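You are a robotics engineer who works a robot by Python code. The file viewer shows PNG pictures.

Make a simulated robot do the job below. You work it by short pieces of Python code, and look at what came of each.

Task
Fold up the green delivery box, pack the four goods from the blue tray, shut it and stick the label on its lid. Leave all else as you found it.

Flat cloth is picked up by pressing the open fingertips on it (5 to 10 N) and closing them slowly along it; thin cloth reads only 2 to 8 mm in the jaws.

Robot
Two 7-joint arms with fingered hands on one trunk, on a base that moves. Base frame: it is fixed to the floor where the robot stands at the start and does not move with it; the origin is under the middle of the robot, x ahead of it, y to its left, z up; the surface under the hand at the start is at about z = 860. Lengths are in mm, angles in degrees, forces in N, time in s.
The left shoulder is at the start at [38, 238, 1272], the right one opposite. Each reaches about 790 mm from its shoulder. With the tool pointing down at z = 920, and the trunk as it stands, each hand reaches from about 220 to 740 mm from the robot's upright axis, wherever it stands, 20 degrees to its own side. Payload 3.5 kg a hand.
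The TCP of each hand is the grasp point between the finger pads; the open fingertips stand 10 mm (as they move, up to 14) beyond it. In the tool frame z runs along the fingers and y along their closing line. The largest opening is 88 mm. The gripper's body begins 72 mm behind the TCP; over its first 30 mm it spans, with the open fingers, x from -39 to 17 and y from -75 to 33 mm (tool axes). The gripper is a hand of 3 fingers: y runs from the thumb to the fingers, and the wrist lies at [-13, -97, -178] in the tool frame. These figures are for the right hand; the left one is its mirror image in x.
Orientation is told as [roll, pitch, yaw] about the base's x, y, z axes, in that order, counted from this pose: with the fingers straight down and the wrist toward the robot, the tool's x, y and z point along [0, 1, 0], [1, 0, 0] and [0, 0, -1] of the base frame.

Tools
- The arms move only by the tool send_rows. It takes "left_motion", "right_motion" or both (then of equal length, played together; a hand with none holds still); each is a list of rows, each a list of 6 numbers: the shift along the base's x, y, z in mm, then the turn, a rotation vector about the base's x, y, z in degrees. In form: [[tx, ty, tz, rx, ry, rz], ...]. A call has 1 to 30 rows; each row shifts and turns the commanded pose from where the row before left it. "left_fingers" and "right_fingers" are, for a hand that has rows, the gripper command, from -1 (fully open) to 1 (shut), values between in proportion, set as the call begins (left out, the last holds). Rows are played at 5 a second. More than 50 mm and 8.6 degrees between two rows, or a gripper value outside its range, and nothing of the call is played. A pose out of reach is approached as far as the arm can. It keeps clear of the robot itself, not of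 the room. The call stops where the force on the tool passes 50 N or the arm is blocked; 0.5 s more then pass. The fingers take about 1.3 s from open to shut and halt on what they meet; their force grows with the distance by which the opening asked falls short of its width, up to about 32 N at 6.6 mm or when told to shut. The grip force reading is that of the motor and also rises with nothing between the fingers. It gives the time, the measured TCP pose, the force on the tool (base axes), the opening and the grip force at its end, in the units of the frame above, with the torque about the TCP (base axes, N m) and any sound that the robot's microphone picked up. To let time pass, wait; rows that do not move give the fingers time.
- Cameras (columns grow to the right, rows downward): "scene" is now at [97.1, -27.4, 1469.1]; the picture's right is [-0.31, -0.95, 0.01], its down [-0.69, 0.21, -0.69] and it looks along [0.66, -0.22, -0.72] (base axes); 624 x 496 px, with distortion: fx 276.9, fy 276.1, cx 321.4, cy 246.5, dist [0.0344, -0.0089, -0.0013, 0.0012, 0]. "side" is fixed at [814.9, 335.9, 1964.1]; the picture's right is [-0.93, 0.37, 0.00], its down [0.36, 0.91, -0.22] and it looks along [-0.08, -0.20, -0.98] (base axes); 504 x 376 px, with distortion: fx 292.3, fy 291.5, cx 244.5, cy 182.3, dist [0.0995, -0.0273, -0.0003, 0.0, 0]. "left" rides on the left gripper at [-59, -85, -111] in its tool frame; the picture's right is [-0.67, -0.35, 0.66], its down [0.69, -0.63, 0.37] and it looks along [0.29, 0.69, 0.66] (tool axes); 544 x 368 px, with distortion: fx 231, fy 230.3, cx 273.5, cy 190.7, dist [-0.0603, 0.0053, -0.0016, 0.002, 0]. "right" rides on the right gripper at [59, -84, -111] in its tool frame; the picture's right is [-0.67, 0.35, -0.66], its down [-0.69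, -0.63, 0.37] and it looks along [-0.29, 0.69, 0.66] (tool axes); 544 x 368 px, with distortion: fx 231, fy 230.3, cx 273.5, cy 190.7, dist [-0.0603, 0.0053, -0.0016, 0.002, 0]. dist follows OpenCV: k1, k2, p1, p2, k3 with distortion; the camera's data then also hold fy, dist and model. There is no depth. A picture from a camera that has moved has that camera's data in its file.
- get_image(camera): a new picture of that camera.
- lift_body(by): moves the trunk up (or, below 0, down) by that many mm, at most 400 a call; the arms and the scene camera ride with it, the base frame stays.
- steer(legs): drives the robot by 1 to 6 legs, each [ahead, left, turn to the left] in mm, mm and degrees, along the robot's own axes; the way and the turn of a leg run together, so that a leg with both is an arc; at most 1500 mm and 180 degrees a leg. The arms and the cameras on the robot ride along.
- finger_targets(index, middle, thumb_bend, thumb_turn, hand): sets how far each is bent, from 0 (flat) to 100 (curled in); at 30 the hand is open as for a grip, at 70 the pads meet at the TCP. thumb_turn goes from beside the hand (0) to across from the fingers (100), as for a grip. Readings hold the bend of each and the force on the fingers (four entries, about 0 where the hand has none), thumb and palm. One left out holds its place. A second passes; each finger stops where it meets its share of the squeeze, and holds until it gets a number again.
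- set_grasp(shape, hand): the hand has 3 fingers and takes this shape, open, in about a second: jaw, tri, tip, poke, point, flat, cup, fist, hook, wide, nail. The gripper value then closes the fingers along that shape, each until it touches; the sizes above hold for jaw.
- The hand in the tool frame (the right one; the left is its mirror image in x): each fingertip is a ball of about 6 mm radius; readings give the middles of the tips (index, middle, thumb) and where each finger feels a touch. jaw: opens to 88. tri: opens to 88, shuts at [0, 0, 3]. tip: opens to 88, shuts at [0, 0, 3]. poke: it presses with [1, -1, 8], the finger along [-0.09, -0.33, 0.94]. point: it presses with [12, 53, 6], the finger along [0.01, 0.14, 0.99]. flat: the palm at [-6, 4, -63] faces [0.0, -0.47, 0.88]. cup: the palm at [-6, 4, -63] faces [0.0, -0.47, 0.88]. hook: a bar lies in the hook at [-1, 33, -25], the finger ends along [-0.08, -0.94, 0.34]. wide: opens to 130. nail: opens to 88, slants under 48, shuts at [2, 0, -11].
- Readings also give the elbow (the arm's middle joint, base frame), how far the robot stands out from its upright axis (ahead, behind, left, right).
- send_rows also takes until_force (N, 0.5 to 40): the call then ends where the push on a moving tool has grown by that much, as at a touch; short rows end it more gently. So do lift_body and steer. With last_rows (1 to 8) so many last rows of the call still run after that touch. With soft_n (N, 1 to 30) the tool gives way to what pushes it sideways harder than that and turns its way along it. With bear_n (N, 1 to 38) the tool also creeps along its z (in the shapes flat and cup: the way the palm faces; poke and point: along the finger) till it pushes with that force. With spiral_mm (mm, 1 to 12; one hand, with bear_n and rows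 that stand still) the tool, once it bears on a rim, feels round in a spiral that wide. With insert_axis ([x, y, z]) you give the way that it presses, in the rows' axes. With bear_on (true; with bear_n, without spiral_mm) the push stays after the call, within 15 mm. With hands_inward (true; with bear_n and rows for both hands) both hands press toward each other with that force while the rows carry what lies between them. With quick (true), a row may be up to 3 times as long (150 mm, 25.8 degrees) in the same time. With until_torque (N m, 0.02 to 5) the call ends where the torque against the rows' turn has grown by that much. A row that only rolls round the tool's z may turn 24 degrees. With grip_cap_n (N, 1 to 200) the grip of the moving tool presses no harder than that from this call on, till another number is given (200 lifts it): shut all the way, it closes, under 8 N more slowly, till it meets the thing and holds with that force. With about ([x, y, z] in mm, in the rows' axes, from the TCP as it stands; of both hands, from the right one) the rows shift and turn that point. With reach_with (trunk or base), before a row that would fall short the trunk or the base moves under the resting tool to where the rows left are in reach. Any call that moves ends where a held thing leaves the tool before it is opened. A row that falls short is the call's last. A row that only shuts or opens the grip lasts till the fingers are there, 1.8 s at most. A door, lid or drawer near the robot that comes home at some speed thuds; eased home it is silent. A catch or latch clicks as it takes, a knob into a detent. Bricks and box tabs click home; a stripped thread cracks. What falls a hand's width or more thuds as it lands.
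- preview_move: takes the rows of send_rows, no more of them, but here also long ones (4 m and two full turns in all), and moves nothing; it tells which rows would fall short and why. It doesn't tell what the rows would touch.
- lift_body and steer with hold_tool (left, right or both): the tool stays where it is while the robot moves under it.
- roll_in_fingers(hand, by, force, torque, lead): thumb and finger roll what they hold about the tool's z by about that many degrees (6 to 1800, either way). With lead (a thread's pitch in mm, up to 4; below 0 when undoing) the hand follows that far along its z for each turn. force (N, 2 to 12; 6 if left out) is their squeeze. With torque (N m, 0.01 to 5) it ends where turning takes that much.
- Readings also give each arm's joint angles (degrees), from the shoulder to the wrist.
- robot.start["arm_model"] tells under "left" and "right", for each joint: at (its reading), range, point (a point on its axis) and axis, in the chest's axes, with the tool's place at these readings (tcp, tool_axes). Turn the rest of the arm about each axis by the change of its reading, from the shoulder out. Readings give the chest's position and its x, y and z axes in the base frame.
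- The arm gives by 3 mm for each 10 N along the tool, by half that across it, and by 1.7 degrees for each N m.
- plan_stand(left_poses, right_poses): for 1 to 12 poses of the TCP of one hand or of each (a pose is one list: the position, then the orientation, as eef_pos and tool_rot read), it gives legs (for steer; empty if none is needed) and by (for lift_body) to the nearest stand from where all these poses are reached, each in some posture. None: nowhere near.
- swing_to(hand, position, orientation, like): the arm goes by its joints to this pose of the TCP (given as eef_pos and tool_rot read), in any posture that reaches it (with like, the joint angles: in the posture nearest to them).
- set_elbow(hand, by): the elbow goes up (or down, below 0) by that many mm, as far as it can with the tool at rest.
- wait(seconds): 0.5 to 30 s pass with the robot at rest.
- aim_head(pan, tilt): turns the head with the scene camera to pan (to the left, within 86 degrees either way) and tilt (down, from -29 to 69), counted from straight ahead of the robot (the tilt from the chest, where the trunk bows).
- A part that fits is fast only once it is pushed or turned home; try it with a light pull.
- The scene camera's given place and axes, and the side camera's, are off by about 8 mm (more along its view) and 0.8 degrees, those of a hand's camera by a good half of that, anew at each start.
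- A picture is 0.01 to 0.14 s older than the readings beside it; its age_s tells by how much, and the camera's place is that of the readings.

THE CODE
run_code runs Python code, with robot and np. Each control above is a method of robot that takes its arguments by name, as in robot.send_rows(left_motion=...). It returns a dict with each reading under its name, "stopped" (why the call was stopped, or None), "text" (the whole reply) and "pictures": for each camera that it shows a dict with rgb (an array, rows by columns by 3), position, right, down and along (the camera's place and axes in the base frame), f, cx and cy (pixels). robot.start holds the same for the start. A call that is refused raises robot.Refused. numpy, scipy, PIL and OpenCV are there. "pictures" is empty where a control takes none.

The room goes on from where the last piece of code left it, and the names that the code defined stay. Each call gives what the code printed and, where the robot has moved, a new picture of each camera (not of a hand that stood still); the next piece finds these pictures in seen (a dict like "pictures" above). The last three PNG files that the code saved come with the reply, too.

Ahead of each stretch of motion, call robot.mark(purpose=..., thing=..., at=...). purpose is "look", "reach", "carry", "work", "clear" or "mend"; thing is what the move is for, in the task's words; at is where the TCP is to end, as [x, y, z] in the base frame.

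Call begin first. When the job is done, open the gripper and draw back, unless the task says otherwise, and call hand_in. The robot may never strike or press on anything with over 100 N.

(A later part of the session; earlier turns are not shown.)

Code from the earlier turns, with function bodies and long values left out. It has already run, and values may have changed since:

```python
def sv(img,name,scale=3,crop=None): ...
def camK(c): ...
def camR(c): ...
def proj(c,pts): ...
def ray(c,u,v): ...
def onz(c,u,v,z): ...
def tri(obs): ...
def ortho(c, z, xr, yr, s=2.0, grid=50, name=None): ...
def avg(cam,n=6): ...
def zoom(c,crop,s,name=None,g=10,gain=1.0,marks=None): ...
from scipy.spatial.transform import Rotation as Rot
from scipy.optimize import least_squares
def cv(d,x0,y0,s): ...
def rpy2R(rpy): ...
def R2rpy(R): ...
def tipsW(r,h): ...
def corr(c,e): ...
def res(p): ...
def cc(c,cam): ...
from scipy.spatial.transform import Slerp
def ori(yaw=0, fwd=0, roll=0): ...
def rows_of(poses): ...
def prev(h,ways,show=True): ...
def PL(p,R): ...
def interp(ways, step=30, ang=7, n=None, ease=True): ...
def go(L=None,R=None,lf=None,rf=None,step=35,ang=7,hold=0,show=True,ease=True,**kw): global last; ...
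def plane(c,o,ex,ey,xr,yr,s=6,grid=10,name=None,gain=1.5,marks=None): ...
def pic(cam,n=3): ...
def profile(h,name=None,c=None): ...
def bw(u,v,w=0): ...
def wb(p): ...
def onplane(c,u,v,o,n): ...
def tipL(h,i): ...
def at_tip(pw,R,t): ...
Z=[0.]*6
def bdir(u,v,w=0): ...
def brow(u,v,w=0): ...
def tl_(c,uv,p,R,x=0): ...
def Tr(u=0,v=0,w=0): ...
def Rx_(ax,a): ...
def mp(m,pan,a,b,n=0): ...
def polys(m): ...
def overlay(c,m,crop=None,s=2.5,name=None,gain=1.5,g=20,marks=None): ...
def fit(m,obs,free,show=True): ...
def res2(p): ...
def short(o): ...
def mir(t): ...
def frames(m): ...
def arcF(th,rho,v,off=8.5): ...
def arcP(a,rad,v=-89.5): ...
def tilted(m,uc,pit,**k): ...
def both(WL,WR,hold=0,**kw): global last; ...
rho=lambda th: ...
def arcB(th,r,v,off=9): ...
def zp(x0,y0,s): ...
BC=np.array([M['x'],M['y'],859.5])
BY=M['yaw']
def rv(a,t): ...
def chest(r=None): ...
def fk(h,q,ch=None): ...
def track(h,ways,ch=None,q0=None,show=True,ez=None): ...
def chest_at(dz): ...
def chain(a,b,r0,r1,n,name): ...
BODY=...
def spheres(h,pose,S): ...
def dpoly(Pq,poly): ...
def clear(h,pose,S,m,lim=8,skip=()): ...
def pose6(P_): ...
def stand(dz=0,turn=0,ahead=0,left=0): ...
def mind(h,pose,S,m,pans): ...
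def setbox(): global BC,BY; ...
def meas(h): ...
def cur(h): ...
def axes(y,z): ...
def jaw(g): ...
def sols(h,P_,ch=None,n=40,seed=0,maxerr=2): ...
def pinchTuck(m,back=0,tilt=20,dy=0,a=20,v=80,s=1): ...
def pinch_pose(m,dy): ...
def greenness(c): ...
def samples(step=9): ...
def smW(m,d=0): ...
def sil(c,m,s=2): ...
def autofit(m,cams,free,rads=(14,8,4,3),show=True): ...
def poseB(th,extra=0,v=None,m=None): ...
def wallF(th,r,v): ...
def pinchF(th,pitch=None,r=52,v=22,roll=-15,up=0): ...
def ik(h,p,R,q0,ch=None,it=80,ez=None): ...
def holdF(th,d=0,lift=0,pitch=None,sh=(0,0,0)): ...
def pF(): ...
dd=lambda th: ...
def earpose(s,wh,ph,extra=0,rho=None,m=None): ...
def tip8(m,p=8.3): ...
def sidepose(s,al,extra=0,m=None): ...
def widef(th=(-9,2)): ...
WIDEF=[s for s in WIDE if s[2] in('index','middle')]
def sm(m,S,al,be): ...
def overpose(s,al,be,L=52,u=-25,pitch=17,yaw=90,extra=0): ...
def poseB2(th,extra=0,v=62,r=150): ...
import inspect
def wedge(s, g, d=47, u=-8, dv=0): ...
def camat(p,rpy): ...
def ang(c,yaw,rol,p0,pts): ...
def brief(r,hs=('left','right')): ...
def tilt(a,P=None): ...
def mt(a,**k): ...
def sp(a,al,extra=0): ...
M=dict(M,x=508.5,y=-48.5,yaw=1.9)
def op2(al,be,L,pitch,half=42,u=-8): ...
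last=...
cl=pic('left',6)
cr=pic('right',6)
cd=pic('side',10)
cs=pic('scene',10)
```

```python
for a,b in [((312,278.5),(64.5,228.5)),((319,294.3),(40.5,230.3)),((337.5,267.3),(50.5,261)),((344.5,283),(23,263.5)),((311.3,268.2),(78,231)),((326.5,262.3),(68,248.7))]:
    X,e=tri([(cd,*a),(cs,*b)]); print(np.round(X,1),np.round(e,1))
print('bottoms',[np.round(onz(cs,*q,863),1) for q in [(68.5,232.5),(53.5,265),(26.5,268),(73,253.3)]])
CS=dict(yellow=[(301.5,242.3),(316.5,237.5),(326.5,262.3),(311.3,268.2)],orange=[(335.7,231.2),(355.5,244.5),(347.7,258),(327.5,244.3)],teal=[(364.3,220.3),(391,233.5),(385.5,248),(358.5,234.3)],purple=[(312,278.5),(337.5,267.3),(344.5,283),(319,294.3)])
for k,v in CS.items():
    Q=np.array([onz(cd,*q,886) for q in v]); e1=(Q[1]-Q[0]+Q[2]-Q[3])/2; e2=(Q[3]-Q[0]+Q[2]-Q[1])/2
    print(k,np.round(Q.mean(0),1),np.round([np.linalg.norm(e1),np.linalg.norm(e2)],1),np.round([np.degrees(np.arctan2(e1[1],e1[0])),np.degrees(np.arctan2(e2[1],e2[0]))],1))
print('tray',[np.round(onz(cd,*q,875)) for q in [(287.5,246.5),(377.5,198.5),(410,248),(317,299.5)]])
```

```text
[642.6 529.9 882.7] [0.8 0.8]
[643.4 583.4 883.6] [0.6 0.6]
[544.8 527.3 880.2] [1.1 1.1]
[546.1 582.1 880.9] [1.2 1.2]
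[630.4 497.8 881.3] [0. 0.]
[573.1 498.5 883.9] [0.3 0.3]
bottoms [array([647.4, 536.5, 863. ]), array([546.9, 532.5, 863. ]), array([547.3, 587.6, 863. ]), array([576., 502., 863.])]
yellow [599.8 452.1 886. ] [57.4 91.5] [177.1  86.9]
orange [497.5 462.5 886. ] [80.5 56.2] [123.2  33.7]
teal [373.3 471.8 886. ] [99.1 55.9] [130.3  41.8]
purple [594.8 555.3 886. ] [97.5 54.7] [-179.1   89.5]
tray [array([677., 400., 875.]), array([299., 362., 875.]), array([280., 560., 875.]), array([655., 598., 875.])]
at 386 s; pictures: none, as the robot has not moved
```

```python
for a,b in [((288.3,246.8),(126,217)),((377.3,199.3),(95.5,362.5)),((317,298.7),(39.3,229.3))]:
    X,e=tri([(cd,*a),(cs,*b)]); print('rim',np.round(X,1),np.round(e,1))
G={}
for k,v in CS.items():
    Q=np.array([onz(cd,*q,882.5) for q in v]); e1=(Q[1]-Q[0]+Q[2]-Q[3])/2; e2=(Q[3]-Q[0]+Q[2]-Q[1])/2
    if np.linalg.norm(e1)<np.linalg.norm(e2): e1,e2=e2,e1
    a=(np.degrees(np.arctan2(e1[1],e1[0]))-90+90)%180-90
    G[k]=dict(c=Q.mean(0),L=np.linalg.norm(e1),W=np.linalg.norm(e2),yaw=a); print(k,G[k])
cl=pic('left',3); cr=pic('right',3)
m=autofit(dict(M,oL=90,sL=90,iL=90,eFL=90,eBL=90),[cs,cd,cl,cr],['x','y','yaw','lid','wL','wR'],(6,4,3)); M=m; setbox()
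pl,Rl=meas('left')
for k,yaw,roll in (('teal',None,0),('orange',None,0),('yellow',None,0),('yellow',None,-12),('purple',90.5,0),('purple',90.5,25),('purple',90.5,-25)):
    g=G[k]; R=ori(g['yaw'] if yaw is None else yaw,0,roll); p=np.r_[g['c'][:2],877]
    print(k,roll,end=' '); o=track('left',interp([(pl,Rl),(p+[0,0,100],R),(p,R)],60,15),show=False)[-1]; print('q',np.round(o[0]).astype(int),'err %.0f %.1f'%o[1:3],'elb',np.round(o[3][3]),'wr',np.round(o[3][5]))
for v,roll in ((-52,0),(50,0),(50,25),(50,-25),(-52,15),(-52,-15)):
    R=ori(BY,0,roll); p=bw(0,v,18)
    print(v,roll,end=' '); o=track('left',interp([(pl,Rl),(p+[0,0,100],R),(p,R)],60,15),show=False)[-1]; print('q',np.round(o[0]).astype(int),'err %.0f %.1f'%o[1:3],'elb',np.round(o[3][3]),'wr',np.round(o[3][5]),clear('left',(p,R),BODY+jaw(41),M,15))
print([j['range'] for j in robot.start['arm_model']['left']['joints']] if 'joints' in robot.start['arm_model']['left'] else robot.start['arm_model']['left'])
```

```text
rim [673.5 403.1 872.4] [1.3 1.3]
rim [299.  364.7 870.5] [0.2 0.2]
rim [654.8 595.3 876.7] [0.4 0.4]
yellow {'c': array([599.1, 452.4, 882.5]), 'L': np.float64(91.82339003327264), 'W': np.float64(57.53766219491641), 'yaw': np.float64(-3.1226396936835954)}
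orange {'c': array([496.4, 462.9, 882.5]), 'L': np.float64(80.7283926142874), 'W': np.float64(56.34819196508076), 'yaw': np.float64(33.15731508053395)}
teal {'c': array([371.9, 472.2, 882.5]), 'L': np.float64(99.39580722001494), 'W': np.float64(56.08391984286033), 'yaw': np.float64(40.3267270478791)}
purple {'c': array([594.1, 556. , 882.5]), 'L': np.float64(97.82961163711747), 'W': np.float64(54.84561309078572), 'yaw': np.float64(-89.1346721476475)}
{'x': 511.2, 'y': -52.3, 'yaw': 1.1, 'lid': -1.4, 'wL': -1.5, 'wR': 1.5} n 697 med 0.87
teal 0 q [-21  75   2 121  53 -81 105] err 0 0.0 elb [  37.  534. 1127.] wr [ 290.  419. 1055.]
orange 0 q [ 13  72 -19  98  58 -76  89] err 0 0.0 elb [ 140.  512. 1103.] wr [ 408.  421. 1055.]
yellow 0 q [ 34  64 -28  66  82 -55  18] err 0 0.0 elb [ 219.  470. 1096.] wr [ 503.  470. 1055.]
yellow -12 q [ 35  62 -25  56 101 -56   5] err 0 0.0 elb [ 224.  465. 1094.] wr [ 505.  507. 1048.]
purple 0 q [ 58  47 -29  24  48 -90 113] err 0 0.0 elb [ 314.  376. 1114.] wr [ 582.  459. 1055.]
purple 25 q [  53   56  -49   62  107 -162 -170] err 122 26.6 elb [ 285.  418. 1114.] wr [ 560.  354. 1062.]
purple -25 q [ 31  40   9  63  22 -86 119] err 0 0.0 elb [ 227.  403. 1015.] wr [ 508.  458. 1033.]
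-52 0 q [  59    6  -53   73   45 -103  104] err 0 0.0 elb [ 302.  170. 1036.] wr [ 415.  -93. 1055.] {'thumb-base': 6, 'index-base': 5, 'middle-base': 5, 'thumb-table': 10, 'index-table': 9, 'middle-table': 8}
50 0 q [  51   23  -51   93   49 -106  103] err 0 0.0 elb [ 297.  269. 1021.] wr [ 413.    9. 1055.] {'thumb-base': 6, 'index-base': 5, 'middle-base': 5, 'thumb-table': 10, 'index-table': 9, 'middle-table': 8}
50 25 q [  59   12  -58   78   55 -129  106] err 0 0.0 elb [ 312.  200. 1041.] wr [ 415.  -68. 1044.] {'thumb-base': 6, 'index-base': 4, 'middle-base': 9, 'cam-F': -1, 'index-table': 7, 'middle-table': 13, 'thumb-table': 10}
50 -25 q [ 38  28 -41 100  43 -78  94] err 0 0.0 elb [253. 318. 987.] wr [ 412.   83. 1033.] {'thumb-base': 6, 'middle-base': 1, 'index-base': 8, 'palm-eFL': 12, 'palm-oL': 6, 'thumb-sL': 15, 'wrist-sL': 14, 'palm-sL': -2, 'thumb-iL': 14, 'palm-iL': -2, 'middle-table': 5, 'index-table': 11, 'thumb-table': 10}
-52 15 q [  66   -1  -56   60   48 -113  102] err 0 0.0 elb [ 302.  124. 1061.] wr [ 416. -140. 1053.] {'thumb-base': 6, 'index-base': 4, 'middle-base': 7, 'middle-table': 11, 'thumb-table': 10, 'index-table': 8}
-52 -15 q [ 52  11 -49  82  39 -90 102] err 0 0.0 elb [ 289.  209. 1010.] wr [ 414.  -48. 1046.] {'thumb-base': 6, 'middle-base': 3, 'index-base': 7, 'middle-table': 6, 'index-table': 10, 'thumb-table': 10}
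{'at': [55.23, 28.73, -37.58, 95.14, 64.86, -111.43, 86.79], 'range': [[-66.0, 170.0], [-23.0, 147.0], [-147.0, 147.0], [2.0, 144.0], [-164.0, 164.0], [-164.0, 164.0], [-172.0, 172.0]], 'point': [[37.2, 173.0, 1.1], [53.6, 237.8, 9.3], [126.4, 270.0, -33.4], [312.2, 323.7, -122.1], [380.4, 261.4, -96.2], [473.1, 111.4, -14.4], [507.9, 111.4, -57.0]], 'axis': [[0.0006, -0.9553, -0.2956], [0.5687, -0.2428, 0.7859], [-0.8058, -0.3563, 0.473], [-0.2159, -0.567, -0.7949], [-0.4769, 0.7716, -0.4208], [-0.9859, -0.0486, -0.1603], [-0.6332, -0.0001, 0.774]], 'slides': [False, False, False, False, False, False, False], 'tcp': [577.0, 98.7, -188.3], 'tool_axes': [[-0.0001, 1.0, 0.0001], [0.9992, 0.0001, 0.0399], [0.0399, 0.0001, -0.9992]]}
at 386 s; pictures: none, as the robot has not moved
```

```python
import inspect
print(M); print(BC,BY); print(G)
c1=pic('scene',1); c2=pic('side',1)
from PIL import Image
Image.fromarray(c1['rgb']).resize((1248,992)).save('a.png')
Image.fromarray(c2['rgb']).resize((1008,752)).save('b.png')
```

```text
{'F': 88, 'B': 85.5, 'eFL': 90, 'eFR': 90, 'eBL': 90, 'eBR': 90, 'oL': 90, 'oR': 90, 'sL': 90, 'sR': 90, 'iL': 90, 'iR': 90, 'lid': -1.4314111996200791, 'tuck': 0, 'wL': -1.4908821234879175, 'wR': 1.4859607587869996, 'x': 511.173658281547, 'y': -52.31188429954566, 'yaw': 1.0807597452775963, 'z': 863, 'pit': 0, 'rol': 0}
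[511.2 -52.3 859.5] 1.0807597452775963
{'yellow': {'c': array([599.1, 452.4, 882.5]), 'L': np.float64(91.82339003327264), 'W': np.float64(57.53766219491641), 'yaw': np.float64(-3.1226396936835954)}, 'orange': {'c': array([496.4, 462.9, 882.5]), 'L': np.float64(80.7283926142874), 'W': np.float64(56.34819196508076), 'yaw': np.float64(33.15731508053395)}, 'teal': {'c': array([371.9, 472.2, 882.5]), 'L': np.float64(99.39580722001494), 'W': np.float64(56.08391984286033), 'yaw': np.float64(40.3267270478791)}, 'purple': {'c': array([594.1, 556. , 882.5]), 'L': np.float64(97.82961163711747), 'W': np.float64(54.84561309078572), 'yaw': np.float64(-89.1346721476475)}}
at 386 s; pictures: a.png, b.png
```

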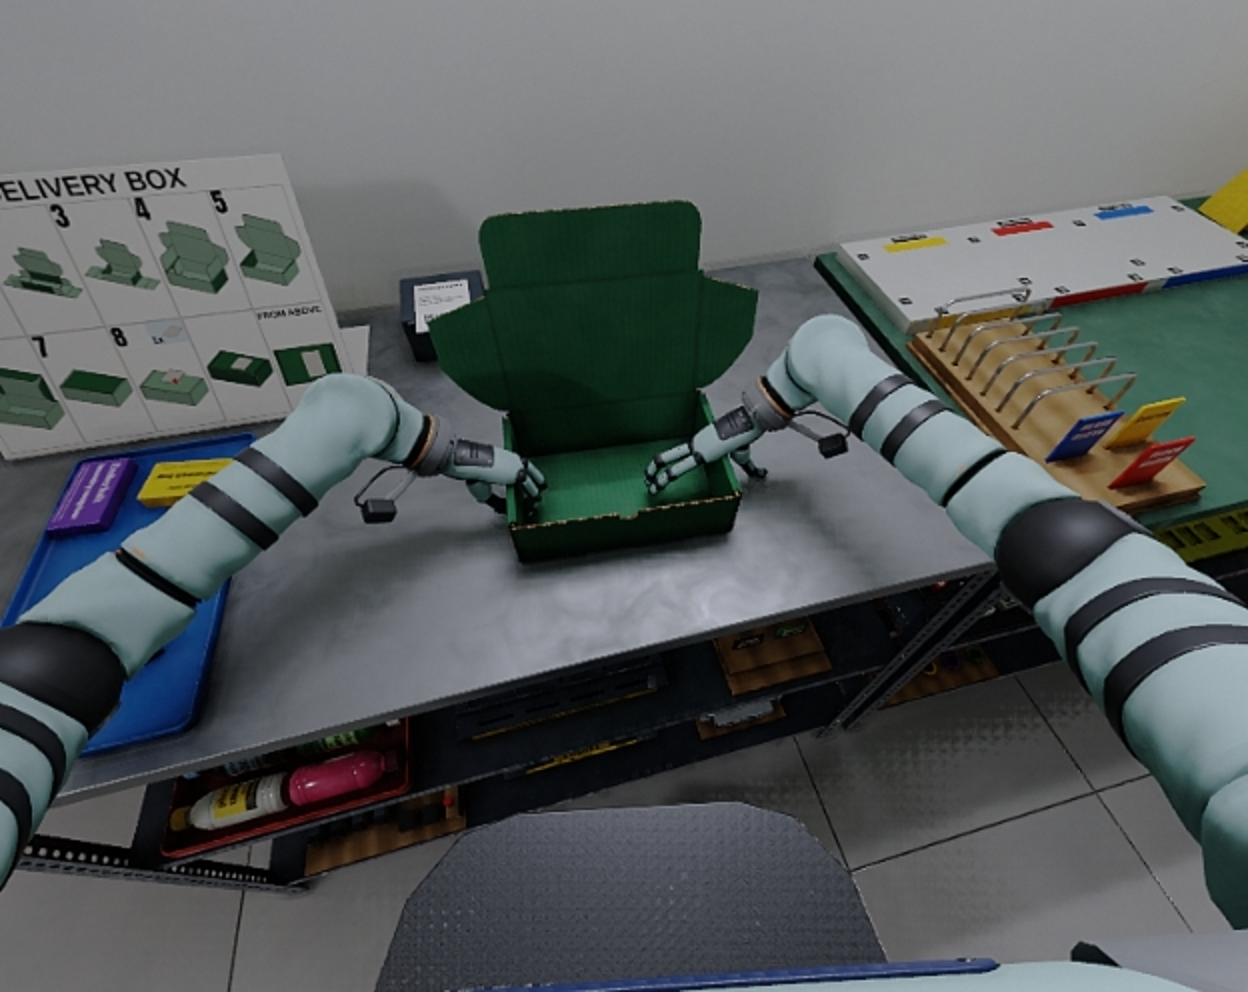

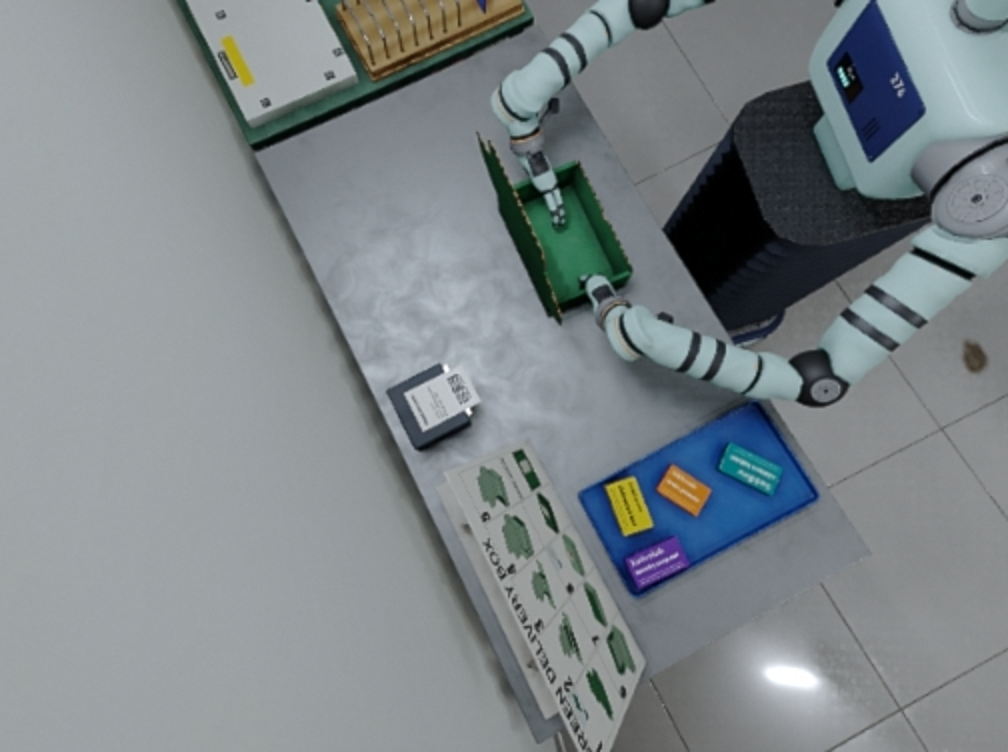

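```python
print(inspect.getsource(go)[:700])
pL,RL=meas('left'); pR,RR=meas('right')
g=G['teal']
WL=[(pL+[0,0,95],RL),(bw(-35,190,135),ori(-55,0,0)),(np.r_[g['c'][:2]+[15,-110],985],ori(10,0,0)),(np.r_[g['c'][:2],945],ori(g['yaw'],0,0))]
WR=[(pR+[0,0,105],RR),(bw(-10,-260,150),RR)]
print(short(prev('left',WL,False))); print(short(prev('right',WR,False)))
for h,W in (('left',WL),('right',WR)):
    ps=interp([meas(h)]+W,30,9)
    for p in ps: print(h,np.round(p[0]),clear(h,p,WIDEF,M,10))
    track(h,W)
```

```text
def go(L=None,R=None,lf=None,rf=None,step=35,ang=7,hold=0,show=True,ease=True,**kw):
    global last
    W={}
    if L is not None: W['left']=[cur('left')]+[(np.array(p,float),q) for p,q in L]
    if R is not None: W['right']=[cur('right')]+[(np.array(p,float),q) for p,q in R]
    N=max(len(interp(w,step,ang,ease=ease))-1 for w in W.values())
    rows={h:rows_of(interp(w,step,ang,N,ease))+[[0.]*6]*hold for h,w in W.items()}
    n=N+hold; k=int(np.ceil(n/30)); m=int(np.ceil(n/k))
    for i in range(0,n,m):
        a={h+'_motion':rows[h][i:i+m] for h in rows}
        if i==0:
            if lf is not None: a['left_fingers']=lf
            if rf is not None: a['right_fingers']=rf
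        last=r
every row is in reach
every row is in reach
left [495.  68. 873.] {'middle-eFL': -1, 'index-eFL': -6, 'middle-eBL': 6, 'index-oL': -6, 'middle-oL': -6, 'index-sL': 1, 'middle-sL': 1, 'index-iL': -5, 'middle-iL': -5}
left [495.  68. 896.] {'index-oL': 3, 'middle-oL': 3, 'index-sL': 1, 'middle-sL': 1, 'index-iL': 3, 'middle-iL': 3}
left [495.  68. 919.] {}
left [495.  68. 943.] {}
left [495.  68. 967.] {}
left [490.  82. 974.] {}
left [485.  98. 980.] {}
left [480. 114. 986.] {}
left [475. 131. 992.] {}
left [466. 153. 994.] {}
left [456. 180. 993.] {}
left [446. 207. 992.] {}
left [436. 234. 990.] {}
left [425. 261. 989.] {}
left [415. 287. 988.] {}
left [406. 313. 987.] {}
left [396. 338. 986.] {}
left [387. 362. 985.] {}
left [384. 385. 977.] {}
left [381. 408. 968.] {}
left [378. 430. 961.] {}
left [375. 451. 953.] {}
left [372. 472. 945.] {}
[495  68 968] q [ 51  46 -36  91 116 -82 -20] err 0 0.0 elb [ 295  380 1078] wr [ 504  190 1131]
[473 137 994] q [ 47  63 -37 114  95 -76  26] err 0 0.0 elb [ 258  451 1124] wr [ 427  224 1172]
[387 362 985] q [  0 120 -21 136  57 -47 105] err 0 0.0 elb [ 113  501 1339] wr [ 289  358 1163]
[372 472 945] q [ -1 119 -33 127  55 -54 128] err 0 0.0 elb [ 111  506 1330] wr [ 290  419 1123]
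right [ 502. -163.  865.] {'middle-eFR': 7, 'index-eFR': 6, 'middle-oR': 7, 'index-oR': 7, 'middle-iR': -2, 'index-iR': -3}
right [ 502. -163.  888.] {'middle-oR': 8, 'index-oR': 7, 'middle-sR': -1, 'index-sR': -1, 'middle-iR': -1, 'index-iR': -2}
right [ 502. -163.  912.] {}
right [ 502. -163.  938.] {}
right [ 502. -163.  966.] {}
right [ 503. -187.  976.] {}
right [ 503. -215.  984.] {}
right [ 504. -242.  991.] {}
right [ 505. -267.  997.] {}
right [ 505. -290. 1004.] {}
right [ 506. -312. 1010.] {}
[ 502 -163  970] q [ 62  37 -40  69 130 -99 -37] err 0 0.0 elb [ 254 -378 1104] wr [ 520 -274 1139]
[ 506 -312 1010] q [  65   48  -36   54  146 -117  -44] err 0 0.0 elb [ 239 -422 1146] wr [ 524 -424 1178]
at 386 s; pictures: scene, side
```

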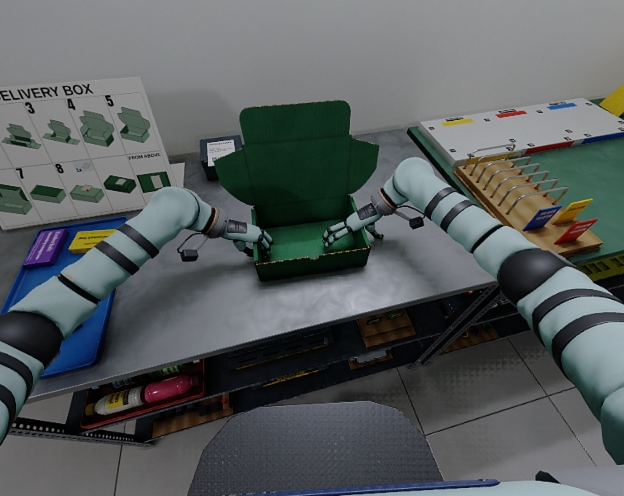

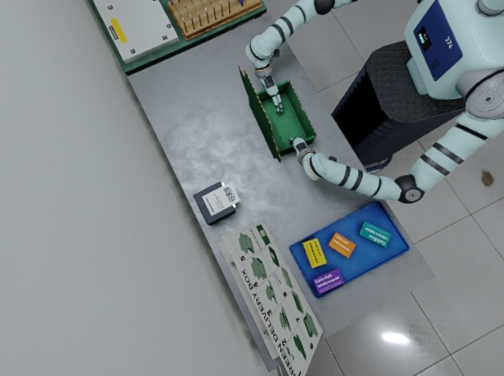

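```python
robot.mark(purpose='clear',thing='green delivery box',at=(pL+[0,0,95]).tolist())
cL=cur('left'); cR=cur('right')
rl=[[0.]*6]*3+rows_of(interp([cL,WL[0]],25,7,5))
rr=[[0.]*6]*3+rows_of(interp([cR,WR[0]],25,7,5))
last=robot.send_rows(left_motion=rl,right_motion=rr,left_fingers=-0.17,grip_cap_n=12)
brief(last)
if not last['stopped']:
    robot.mark(purpose='reach',thing='teal carton',at=WL[-1][0].tolist())
    go(L=WL[1:],R=[(bw(-10,-235,140),RR)],step=42,ang=8)
```

```text
t 391.1 stopped: None
left pos [497.1, 68.8, 964.6] rot [-0.1, -7.9, -88.3] F [-0.2, 0.5, 0.0] T [-0.01, -0.03, 0.03] w 75.6 gf 0.1 wide
   bend [35.0, 36.0, 37.0, 98.0] ff [0.0, 0.0, 0.0, 0.0, 0.0, 0.1] tips [[-5.4, 44.1, 4.1], [9.7, 44.2, 3.1], [0.1, -45.3, 1.5]] 
   tipsW [[493.0, 24.4, 966.6], [508.1, 24.9, 967.6], [495.9, 113.4, 956.9]] elbow [293.4, 382.4, 1076.0] q [50.0, 46.6, -36.0, 93.1, 115.8, -80.8, -19.2]
right pos [499.9, -167.8, 962.6] rot [0.1, -4.5, 93.7] F [0.4, 0.1, -0.4] T [-0.03, 0.02, 0.01] w 129.1 gf 0.2 wide
   bend [12.0, 15.0, 0.0, 100.0] ff [0.1, 0.0, 0.0, 0.0, 0.0, 0.0] tips [[6.9, 70.9, -11.8], [-8.5, 70.5, -10.7], [0.0, -70.1, -13.2]] 
   tipsW [[488.5, -98.6, 979.9], [503.9, -98.0, 978.8], [504.5, -238.6, 970.3]] elbow [255.7, -386.7, 1100.6] q [61.3, 37.8, -39.9, 71.6, 129.3, -98.9, -34.9]
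t 395.8 stopped: None
left pos [371.4, 472.8, 946.6] rot [-0.3, 0.3, 40.5] F [0.3, 0.1, -0.2] T [0.01, -0.01, 0.03] w 75.6 gf 0.0 wide
   bend [35.0, 36.0, 37.0, 98.0] ff [0.0, 0.1, 0.1, 0.1, 0.0, 0.1] tips [[-5.4, 44.1, 4.1], [9.7, 44.2, 3.1], [0.1, -45.3, 1.5]] 
   tipsW [[408.4, 497.3, 942.3], [398.7, 508.9, 943.2], [336.9, 443.4, 945.3]] elbow [113.4, 500.9, 1340.7] q [2.3, 121.3, -37.5, 128.5, 53.1, -51.1, 129.7]
right pos [505.8, -285.5, 1001.3] rot [-0.7, -5.3, 94.2] F [-0.2, -0.6, 0.6] T [-0.01, -0.01, 0.0] w 129.1 gf 0.2 wide
   bend [12.0, 15.0, 0.0, 100.0] ff [0.0, 0.0, 0.0, 0.0, 0.0, 0.0] tips [[6.9, 70.9, -11.8], [-8.5, 70.5, -10.7], [0.0, -70.1, -13.2]] 
   tipsW [[493.7, -216.7, 1019.5], [509.1, -215.9, 1018.6], [510.8, -356.3, 1008.0]] elbow [239.2, -425.2, 1137.0] q [63.1, 47.4, -36.0, 61.4, 143.3, -113.0, -41.8]
at 396 s; pictures: scene, right, left, side
```

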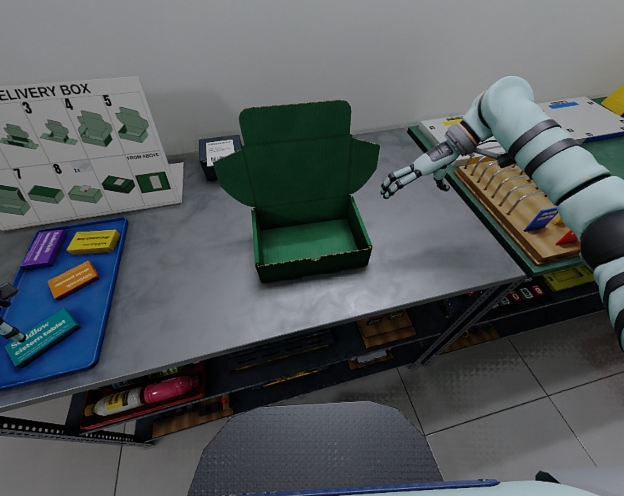

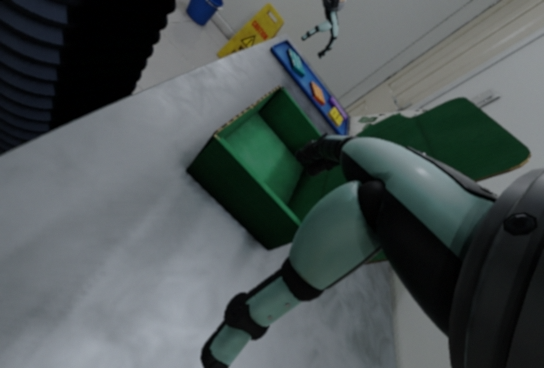

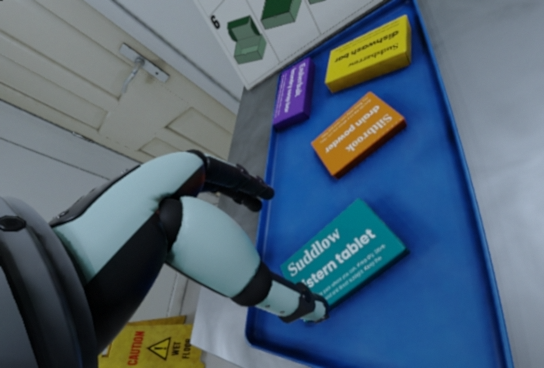

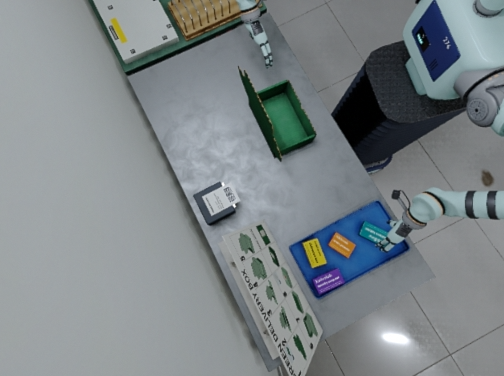

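```python
cl=pic('left',3); cs=pic('scene',3)
def gcorn(g,z=None):
    R=Rot.from_euler('z',g['yaw'],degrees=True).as_matrix()
    c=g['c'].copy()
    if z is not None: c[2]=z
    return np.array([c+R@[a*g['W']/2,b*g['L']/2,0] for a,b in((1,1),(1,-1),(-1,-1),(-1,1))])
mk=np.vstack([proj(cl,gcorn(g)) for g in G.values()]+[proj(cl,gcorn(g,864)) for g in G.values()])
zoom(cl,(240,0,480,340),3.5,'a.png',20,1.3,mk)
mk=np.vstack([proj(cs,gcorn(g)) for g in G.values()])
zoom(cs,(0,210,150,390),6,'b.png',20,1.3,mk)
overlay(cs,M,(200,90,400,300),5,'c.png')
```

```text
at 396 s; pictures: a.png, b.png, c.png
```

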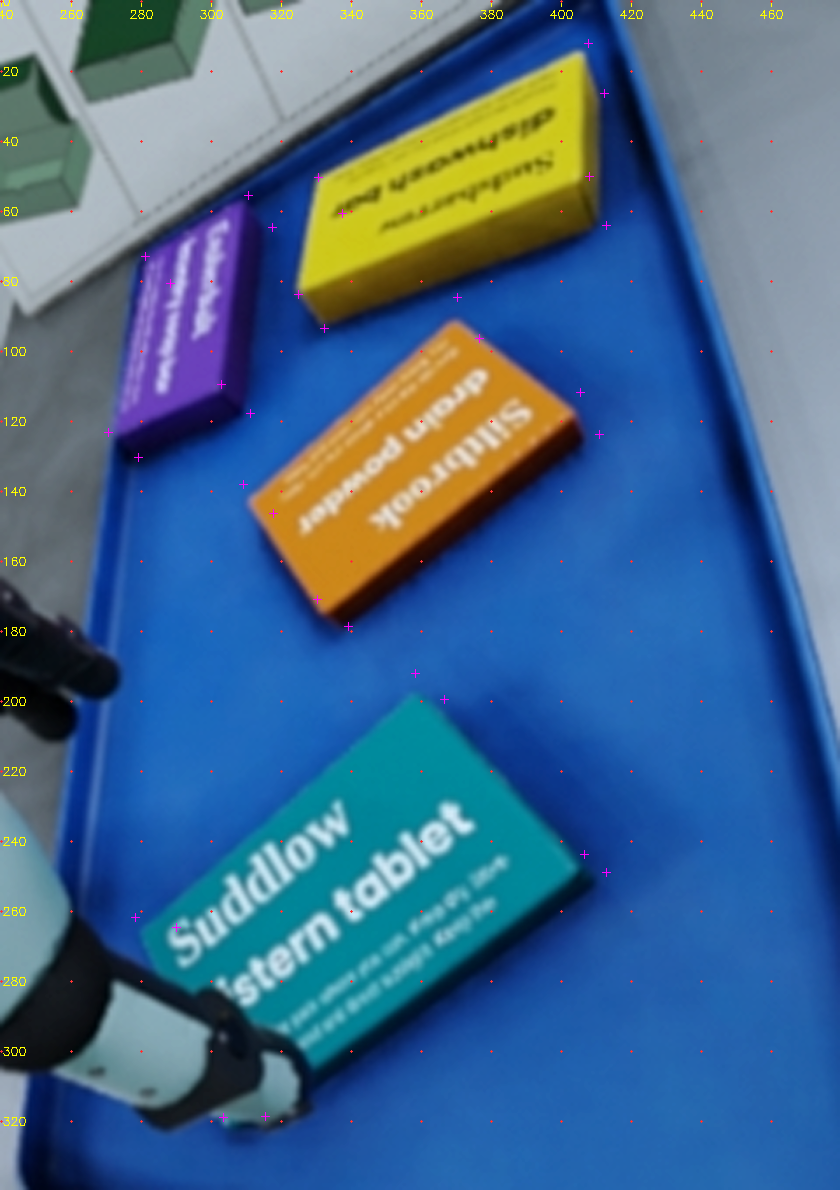

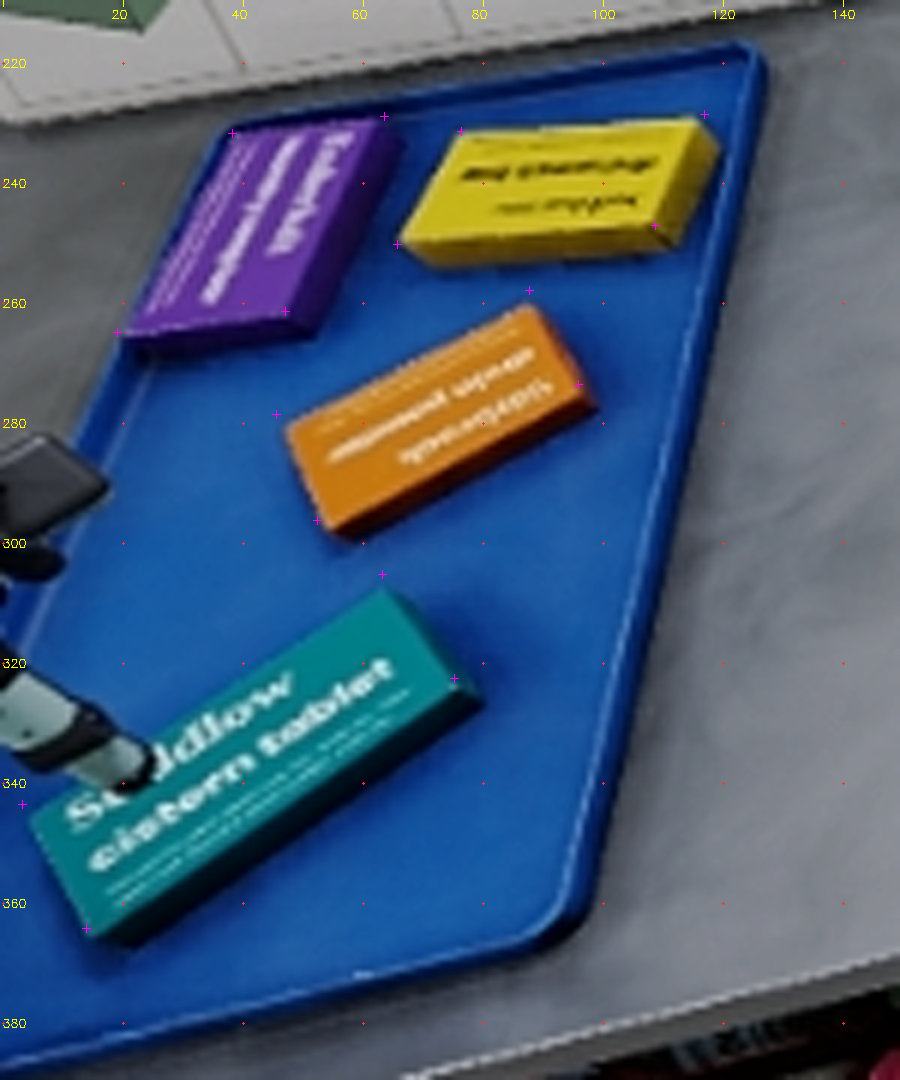

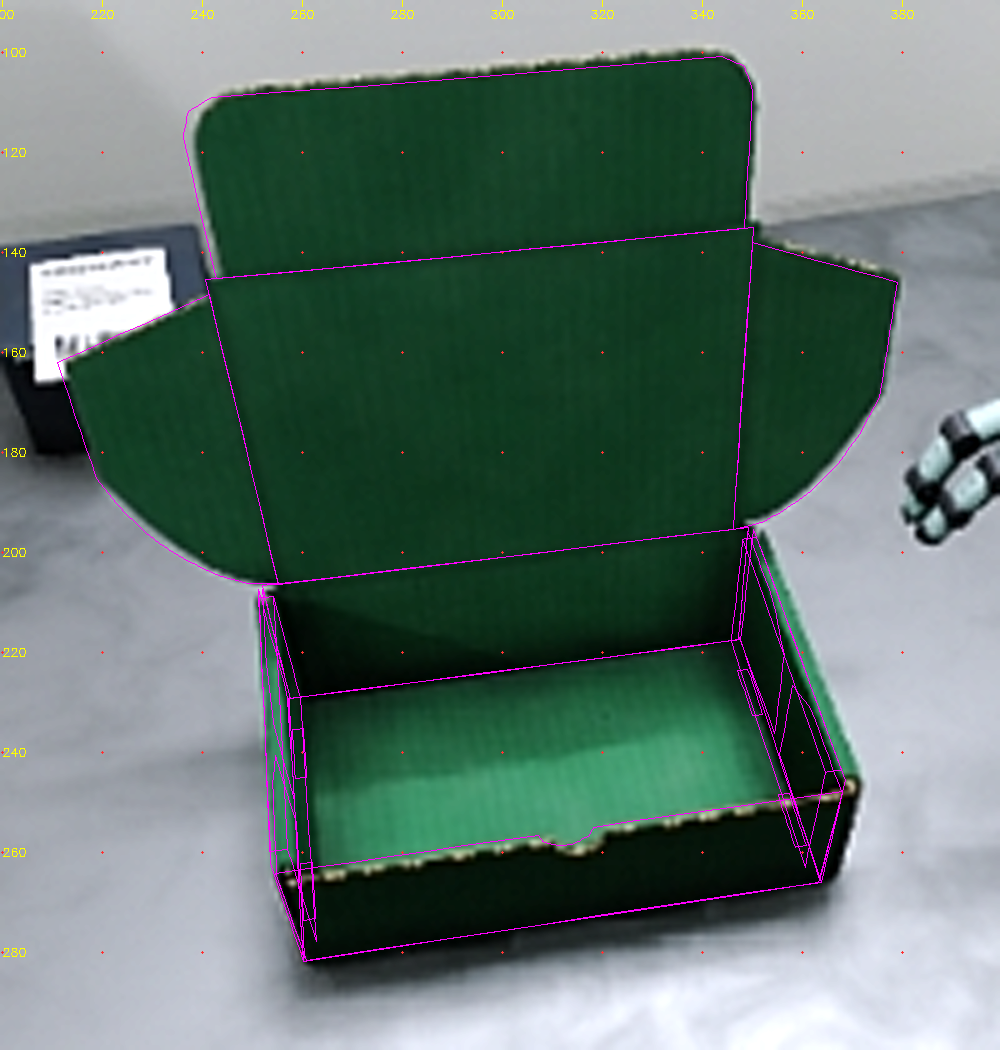

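```python
obs={'teal':[((358.1,197.5),(63.8,307.2),0),((404.6,247.5),(75.7,323.3),0),((279.5,266.1),(4.5,345.8),0),(None,(14.8,365.7),0),((410.1,251.5),(80.2,326.8),1),(None,(21.5,367.5),1)],
'orange':[((369.5,90.9),(87.8,260),0),((403.8,117.5),(96,274.2),0),((310.9,142.6),(47,280.7),0),((331.5,175.5),(54.2,297.8),0),((406,125.2),(99.3,277.3),1),((336.6,178.6),(57.5,299.7),1)],
'yellow':[((405.8,14.4),(115.7,229),0),((405.2,49.5),(109,247.3),0),((324.6,82.4),(66.2,249.7),0),((330.9,50.4),(76.7,231.3),0),((410.4,63.8),(112.5,250.7),1),((332.6,92.4),(71.2,254.2),1)],
'purple':[((308.9,56.6),(62.8,229.3),0),((301.8,110.4),(46.7,262),0),((271.8,123.8),(19.7,265.7),0),((280.4,72.4),(38.7,231.5),0),((308.9,117.5),(51.7,265.8),1),((277.2,130.6),None,1)]}
G2={}
for k,o in obs.items():
    g=G[k]; C0=gcorn(g); idx=[]
    for a,b,bot in o:
        c,uv=(cl,a) if a else (cs,b)
        idx.append(int(np.argmin(np.linalg.norm(proj(c,gcorn(g,864 if bot else None))-uv,axis=1))))
    def f(p):
        gg=dict(c=np.array(p[:3]),L=p[3],W=p[4],yaw=p[5]); r=[]
        for (a,b,bot),i in zip(o,idx):
            P=gcorn(gg,p[6] if bot else None)[i:i+1]
            if a: r+=list(proj(cl,P)[0]-a)
            if b: r+=list(proj(cs,P)[0]-b)
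        return np.array(r+[0.3*(p[6]-863.5)])
    s=least_squares(f,[*g['c'],g['L'],g['W'],g['yaw'],864])
    p=s.x; G2[k]=dict(c=p[:3],L=p[3],W=p[4],yaw=p[5],zb=p[6]); print(k,np.round(p,1),'rms',np.round(np.sqrt(np.mean(s.fun**2)),2))
M2=autofit(M,[cs,pic('side',3)],['x','y','yaw','B','lid','wL','wR'],(6,4,3))
cr=pic('right',3); overlay(cr,M2,(150,40,544,300),2.8,'a.png',2)
```

```text
teal [369.2 472.8 879.6  98.2  54.2  40.8 864.8] rms 0.45
orange [496.3 466.2 874.8  80.1  55.8  33.7 864.3] rms 0.47
yellow [599.9 453.6 881.9  89.9  54.5  -3.6 863.7] rms 0.39
purple [596.2 559.  879.9 100.8  52.7 -88.3 864.7] rms 0.4
{'x': 513.0, 'y': -54.4, 'yaw': 2.0, 'B': 89.1, 'lid': -6.1, 'wL': -5.4, 'wR': 2.3} n 569 med 0.9
at 396 s; pictures: a.png
```

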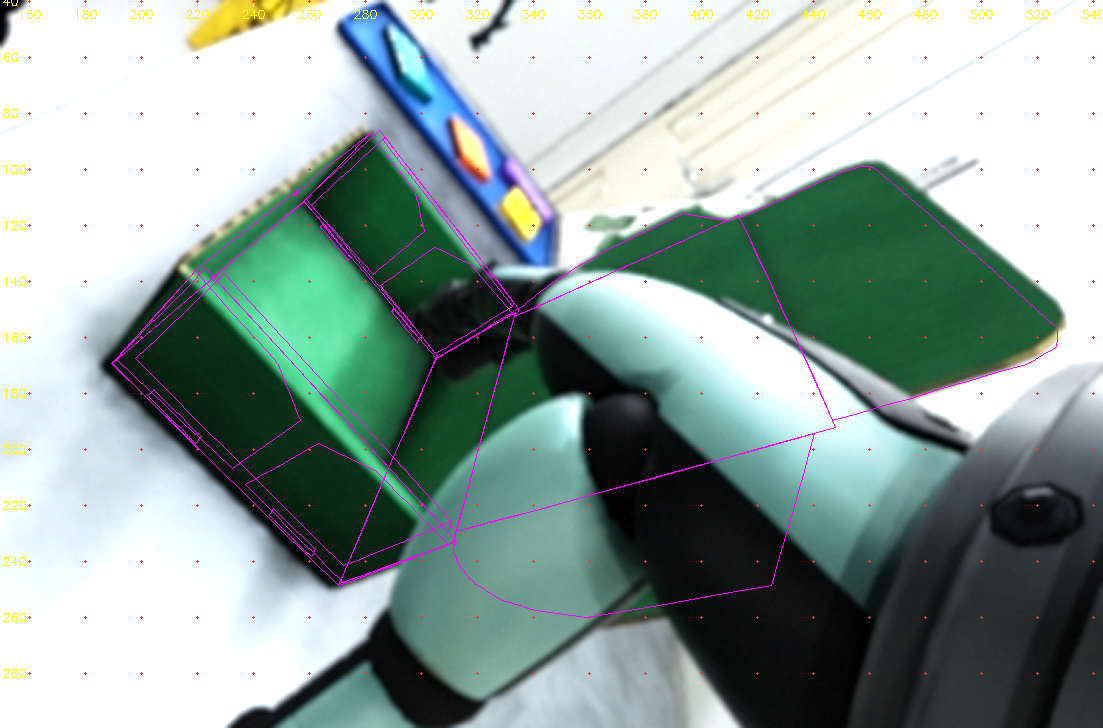

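```python
G=G2
M.update(x=510.5,y=-54.2,yaw=1.8,B=89,lid=-6,wL=-3,wR=2); setbox()
g=G['teal']; P=np.r_[g['c'][:2],875.5]; Rg=ori(g['yaw'],0,0)
robot.mark(purpose='reach',thing='teal carton',at=P.tolist())
go(L=[(P,Rg)],step=20)
if not last['stopped']:
    last=robot.send_rows(left_motion=[[0.]*6],left_fingers=1,grip_cap_n=12); brief(last,('left',))
```

```text
t 397.3 stopped: None
left pos [370.2, 472.9, 875.9] rot [0.0, 0.1, 40.5] F [0.8, -0.2, 0.0] T [-0.01, -0.03, -0.01] w 75.6 gf 0.1 wide
   bend [35.0, 36.0, 37.0, 98.0] ff [0.0, 0.0, 0.0, 0.0, 0.0, 0.0] tips [[-5.4, 44.1, 4.1], [9.7, 44.2, 3.1], [0.1, -45.3, 1.5]] 
   tipsW [[407.2, 497.4, 871.7], [397.5, 509.0, 872.7], [335.7, 443.6, 874.5]] elbow [111.4, 531.3, 1254.3] q [0.1, 103.8, -37.6, 122.9, 45.2, -60.9, 129.8]
t 398.8 stopped: None
left pos [370.2, 472.6, 876.2] rot [-0.1, 0.1, 40.5] F [0.1, 0.0, -0.1] T [0.02, -0.02, 0.01] w 54.6 gf 10.9 wide
   bend [45.0, 45.0, 46.0, 100.0] ff [0.4, 0.4, 0.0, 0.0, 1.0, 0.0] tips [[-4.8, 33.8, 4.0], [8.9, 33.7, 3.1], [0.0, -33.2, 2.7]] 
   tipsW [[399.0, 490.9, 872.1], [390.0, 501.2, 873.0], [345.0, 451.0, 873.6]] elbow [111.4, 531.3, 1254.3] q [0.1, 103.8, -37.6, 122.9, 45.2, -60.9, 129.8]
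  > left_mean force: [0.06, -0.1, -0.25]
  > left_touch: [[-5.1, 27.8, 2.9], [10.4, 27.1, 3.3], [0.2, -28.2, 2.1]]
  > right_mean force: [-0.05, 0.04, 0.04]
at 399 s; pictures: scene, left, side
```

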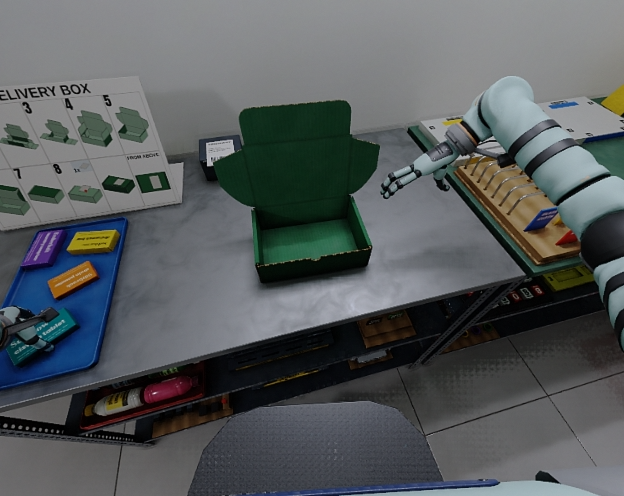

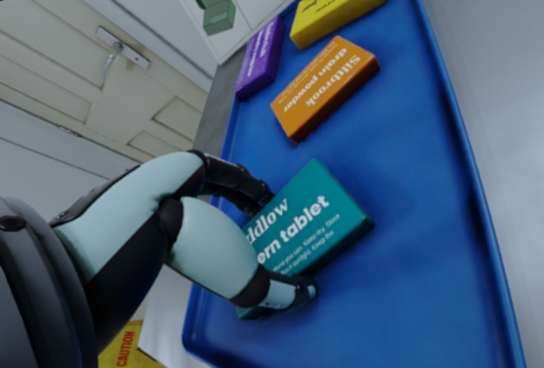

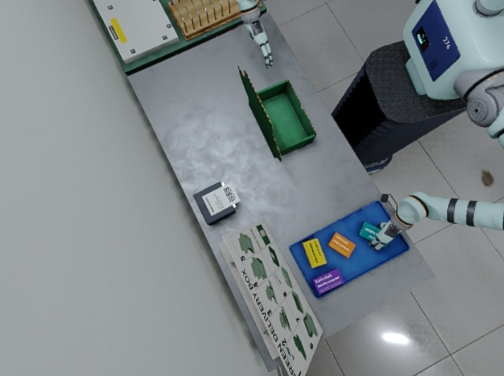

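```python
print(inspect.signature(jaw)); 
def carry_ways(p0,R0_,u,v,Rp,zh=975):
    return [(p0+[0,0,25],R0_),(np.r_[p0[:2]+(bw(u,v)[:2]-p0[:2])*0.15,945],Slerp([0,1],Rot.from_matrix([R0_,Rp]))(0.15).as_matrix()),(np.r_[bw(u-12,200)[:2],zh],Rp),(np.r_[bw(u-4,v+25)[:2],zh],Rp),(np.r_[bw(u,v)[:2],zh-22],Rp)]
p0,R0_=cur('left'); Rp=ori(BY,0,0)
W=carry_ways(p0,R0_,3,-49,Rp)
Wd=W+[(bw(3,-49,15),Rp)]
print(short(prev('left',Wd,False)))
for p in interp([(p0,R0_)]+Wd,30,9): 
    c_=clear('left',p,jaw(36),M,14)
    if c_: print(np.round(wb(p[0])),c_)
track('left',Wd);
```

```text
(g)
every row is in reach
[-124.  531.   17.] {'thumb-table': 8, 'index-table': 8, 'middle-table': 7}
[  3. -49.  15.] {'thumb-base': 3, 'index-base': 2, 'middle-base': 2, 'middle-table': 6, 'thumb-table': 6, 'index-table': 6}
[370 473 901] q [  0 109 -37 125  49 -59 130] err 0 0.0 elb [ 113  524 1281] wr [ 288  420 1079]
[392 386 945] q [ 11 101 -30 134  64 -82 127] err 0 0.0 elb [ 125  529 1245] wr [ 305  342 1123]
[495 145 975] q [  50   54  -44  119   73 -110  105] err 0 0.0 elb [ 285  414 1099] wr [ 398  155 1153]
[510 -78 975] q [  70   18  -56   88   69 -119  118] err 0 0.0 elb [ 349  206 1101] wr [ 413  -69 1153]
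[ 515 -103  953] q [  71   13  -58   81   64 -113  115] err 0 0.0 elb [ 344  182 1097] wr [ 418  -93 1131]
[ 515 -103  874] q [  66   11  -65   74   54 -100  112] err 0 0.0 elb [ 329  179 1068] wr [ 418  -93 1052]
at 399 s; pictures: scene, side
```

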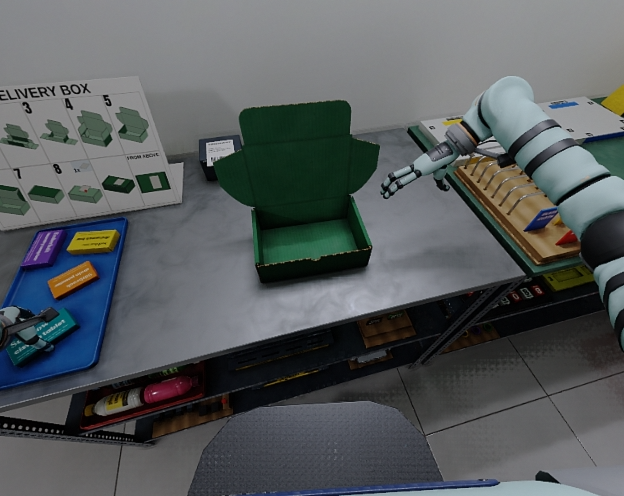

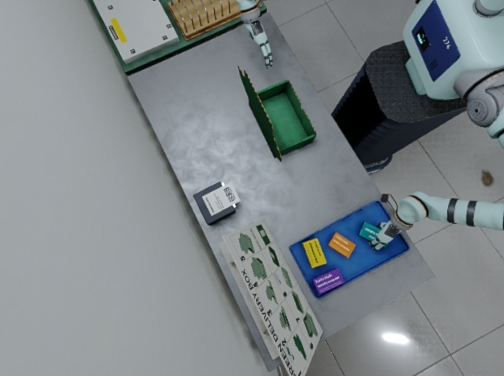

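```python
robot.mark(purpose='carry',thing='teal carton',at=bw(3,-49,16).tolist())
last=robot.send_rows(left_motion=[[0,0,2,0,0,0],[0,0,8,0,0,0],[0,0,15,0,0,0]]); brief(last,('left',))
if not last['stopped'] and sum(last['left_finger forces'])>6 and last['left_gripper_width']>48:
    go(L=W[1:],step=40,ang=8)
```

```text
t 400.0 stopped: None
left pos [371.0, 472.6, 897.9] rot [-0.1, 0.1, 40.5] F [0.7, 0.1, -1.3] T [0.01, 0.0, 0.01] w 51.3 gf 12.2 wide
   bend [46.0, 46.0, 48.0, 100.0] ff [6.9, 4.6, 0.1, 0.1, 11.5, 0.1] tips [[-5.7, 32.7, 3.5], [9.9, 33.0, 2.8], [-0.3, -31.0, 3.2]] 
   tipsW [[399.6, 489.5, 894.4], [389.7, 501.6, 895.0], [347.6, 452.2, 894.8]] elbow [112.2, 524.8, 1285.2] q [0.2, 109.3, -36.9, 125.2, 47.8, -58.7, 130.4]
  > left_touch: [[-4.6, 29.0, 3.9], [10.5, 29.1, 3.2], [0.2, -26.8, 2.7]]
t 404.7 stopped: None
left pos [512.1, -103.8, 952.5] rot [0.6, -0.1, 1.9] F [0.2, 0.2, -0.3] T [0.0, -0.01, -0.02] w 51.1 gf 11.8 wide
   bend [46.0, 46.0, 48.0, 100.0] ff [6.6, 4.5, 0.0, 0.1, 11.2, 0.0] tips [[-5.2, 31.4, 3.9], [9.9, 33.0, 2.8], [-0.2, -31.3, 1.9]] 
   tipsW [[543.7, -107.9, 948.6], [544.8, -92.8, 949.9], [480.8, -105.0, 950.5]] elbow [345.7, 183.6, 1097.8] q [71.5, 13.6, -59.2, 82.3, 65.7, -115.3, 117.4]
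  > left_touch: [[-5.1, 28.6, 3.5], [10.3, 29.5, 3.2], [0.0, -27.3, 2.3]]
at 405 s; pictures: scene, left, side
```

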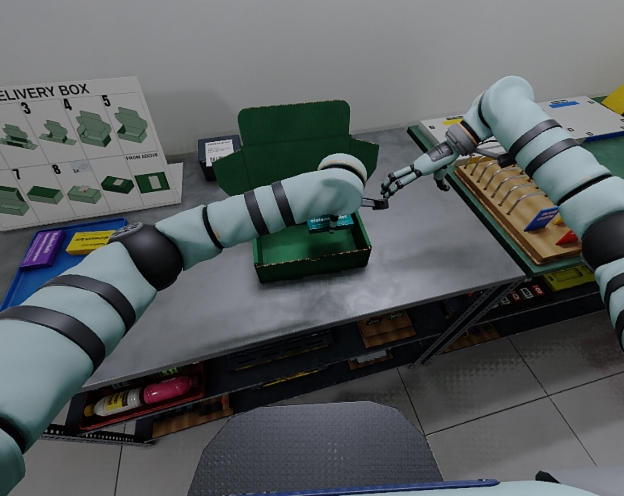

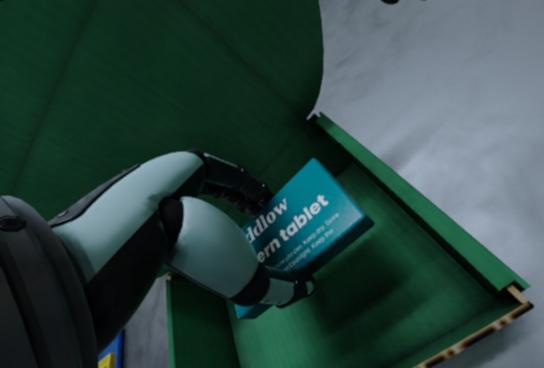

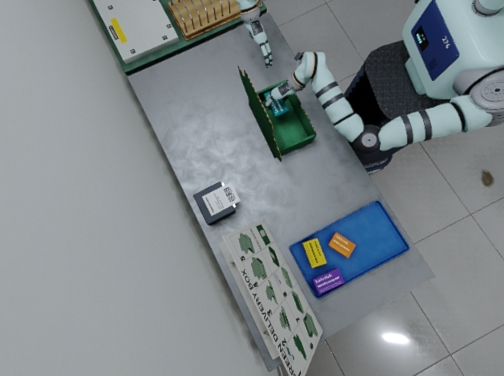

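```python
cl=pic('left',3); p,R=meas('left')
gh=dict(G['teal']); gh['c']=p+[0,0,3.5]; gh['yaw']=last['left_tool_rot'][2]
overlay(cl,M,(140,60,544,368),2.8,'a.png',2.2,marks=proj(cl,gcorn(gh)))
print('carton corners',[np.round(wb(onz(cl,u,v,p[2]+3.5)),1) for u,v in((313,157),(373,222),(237,318))])
```

```text
carton corners [array([ 30.4, -98.3,  96.5]), array([-30.3, -99.5,  96.5]), array([-23.4,   4. ,  96.5])]
at 405 s; pictures: a.png
```

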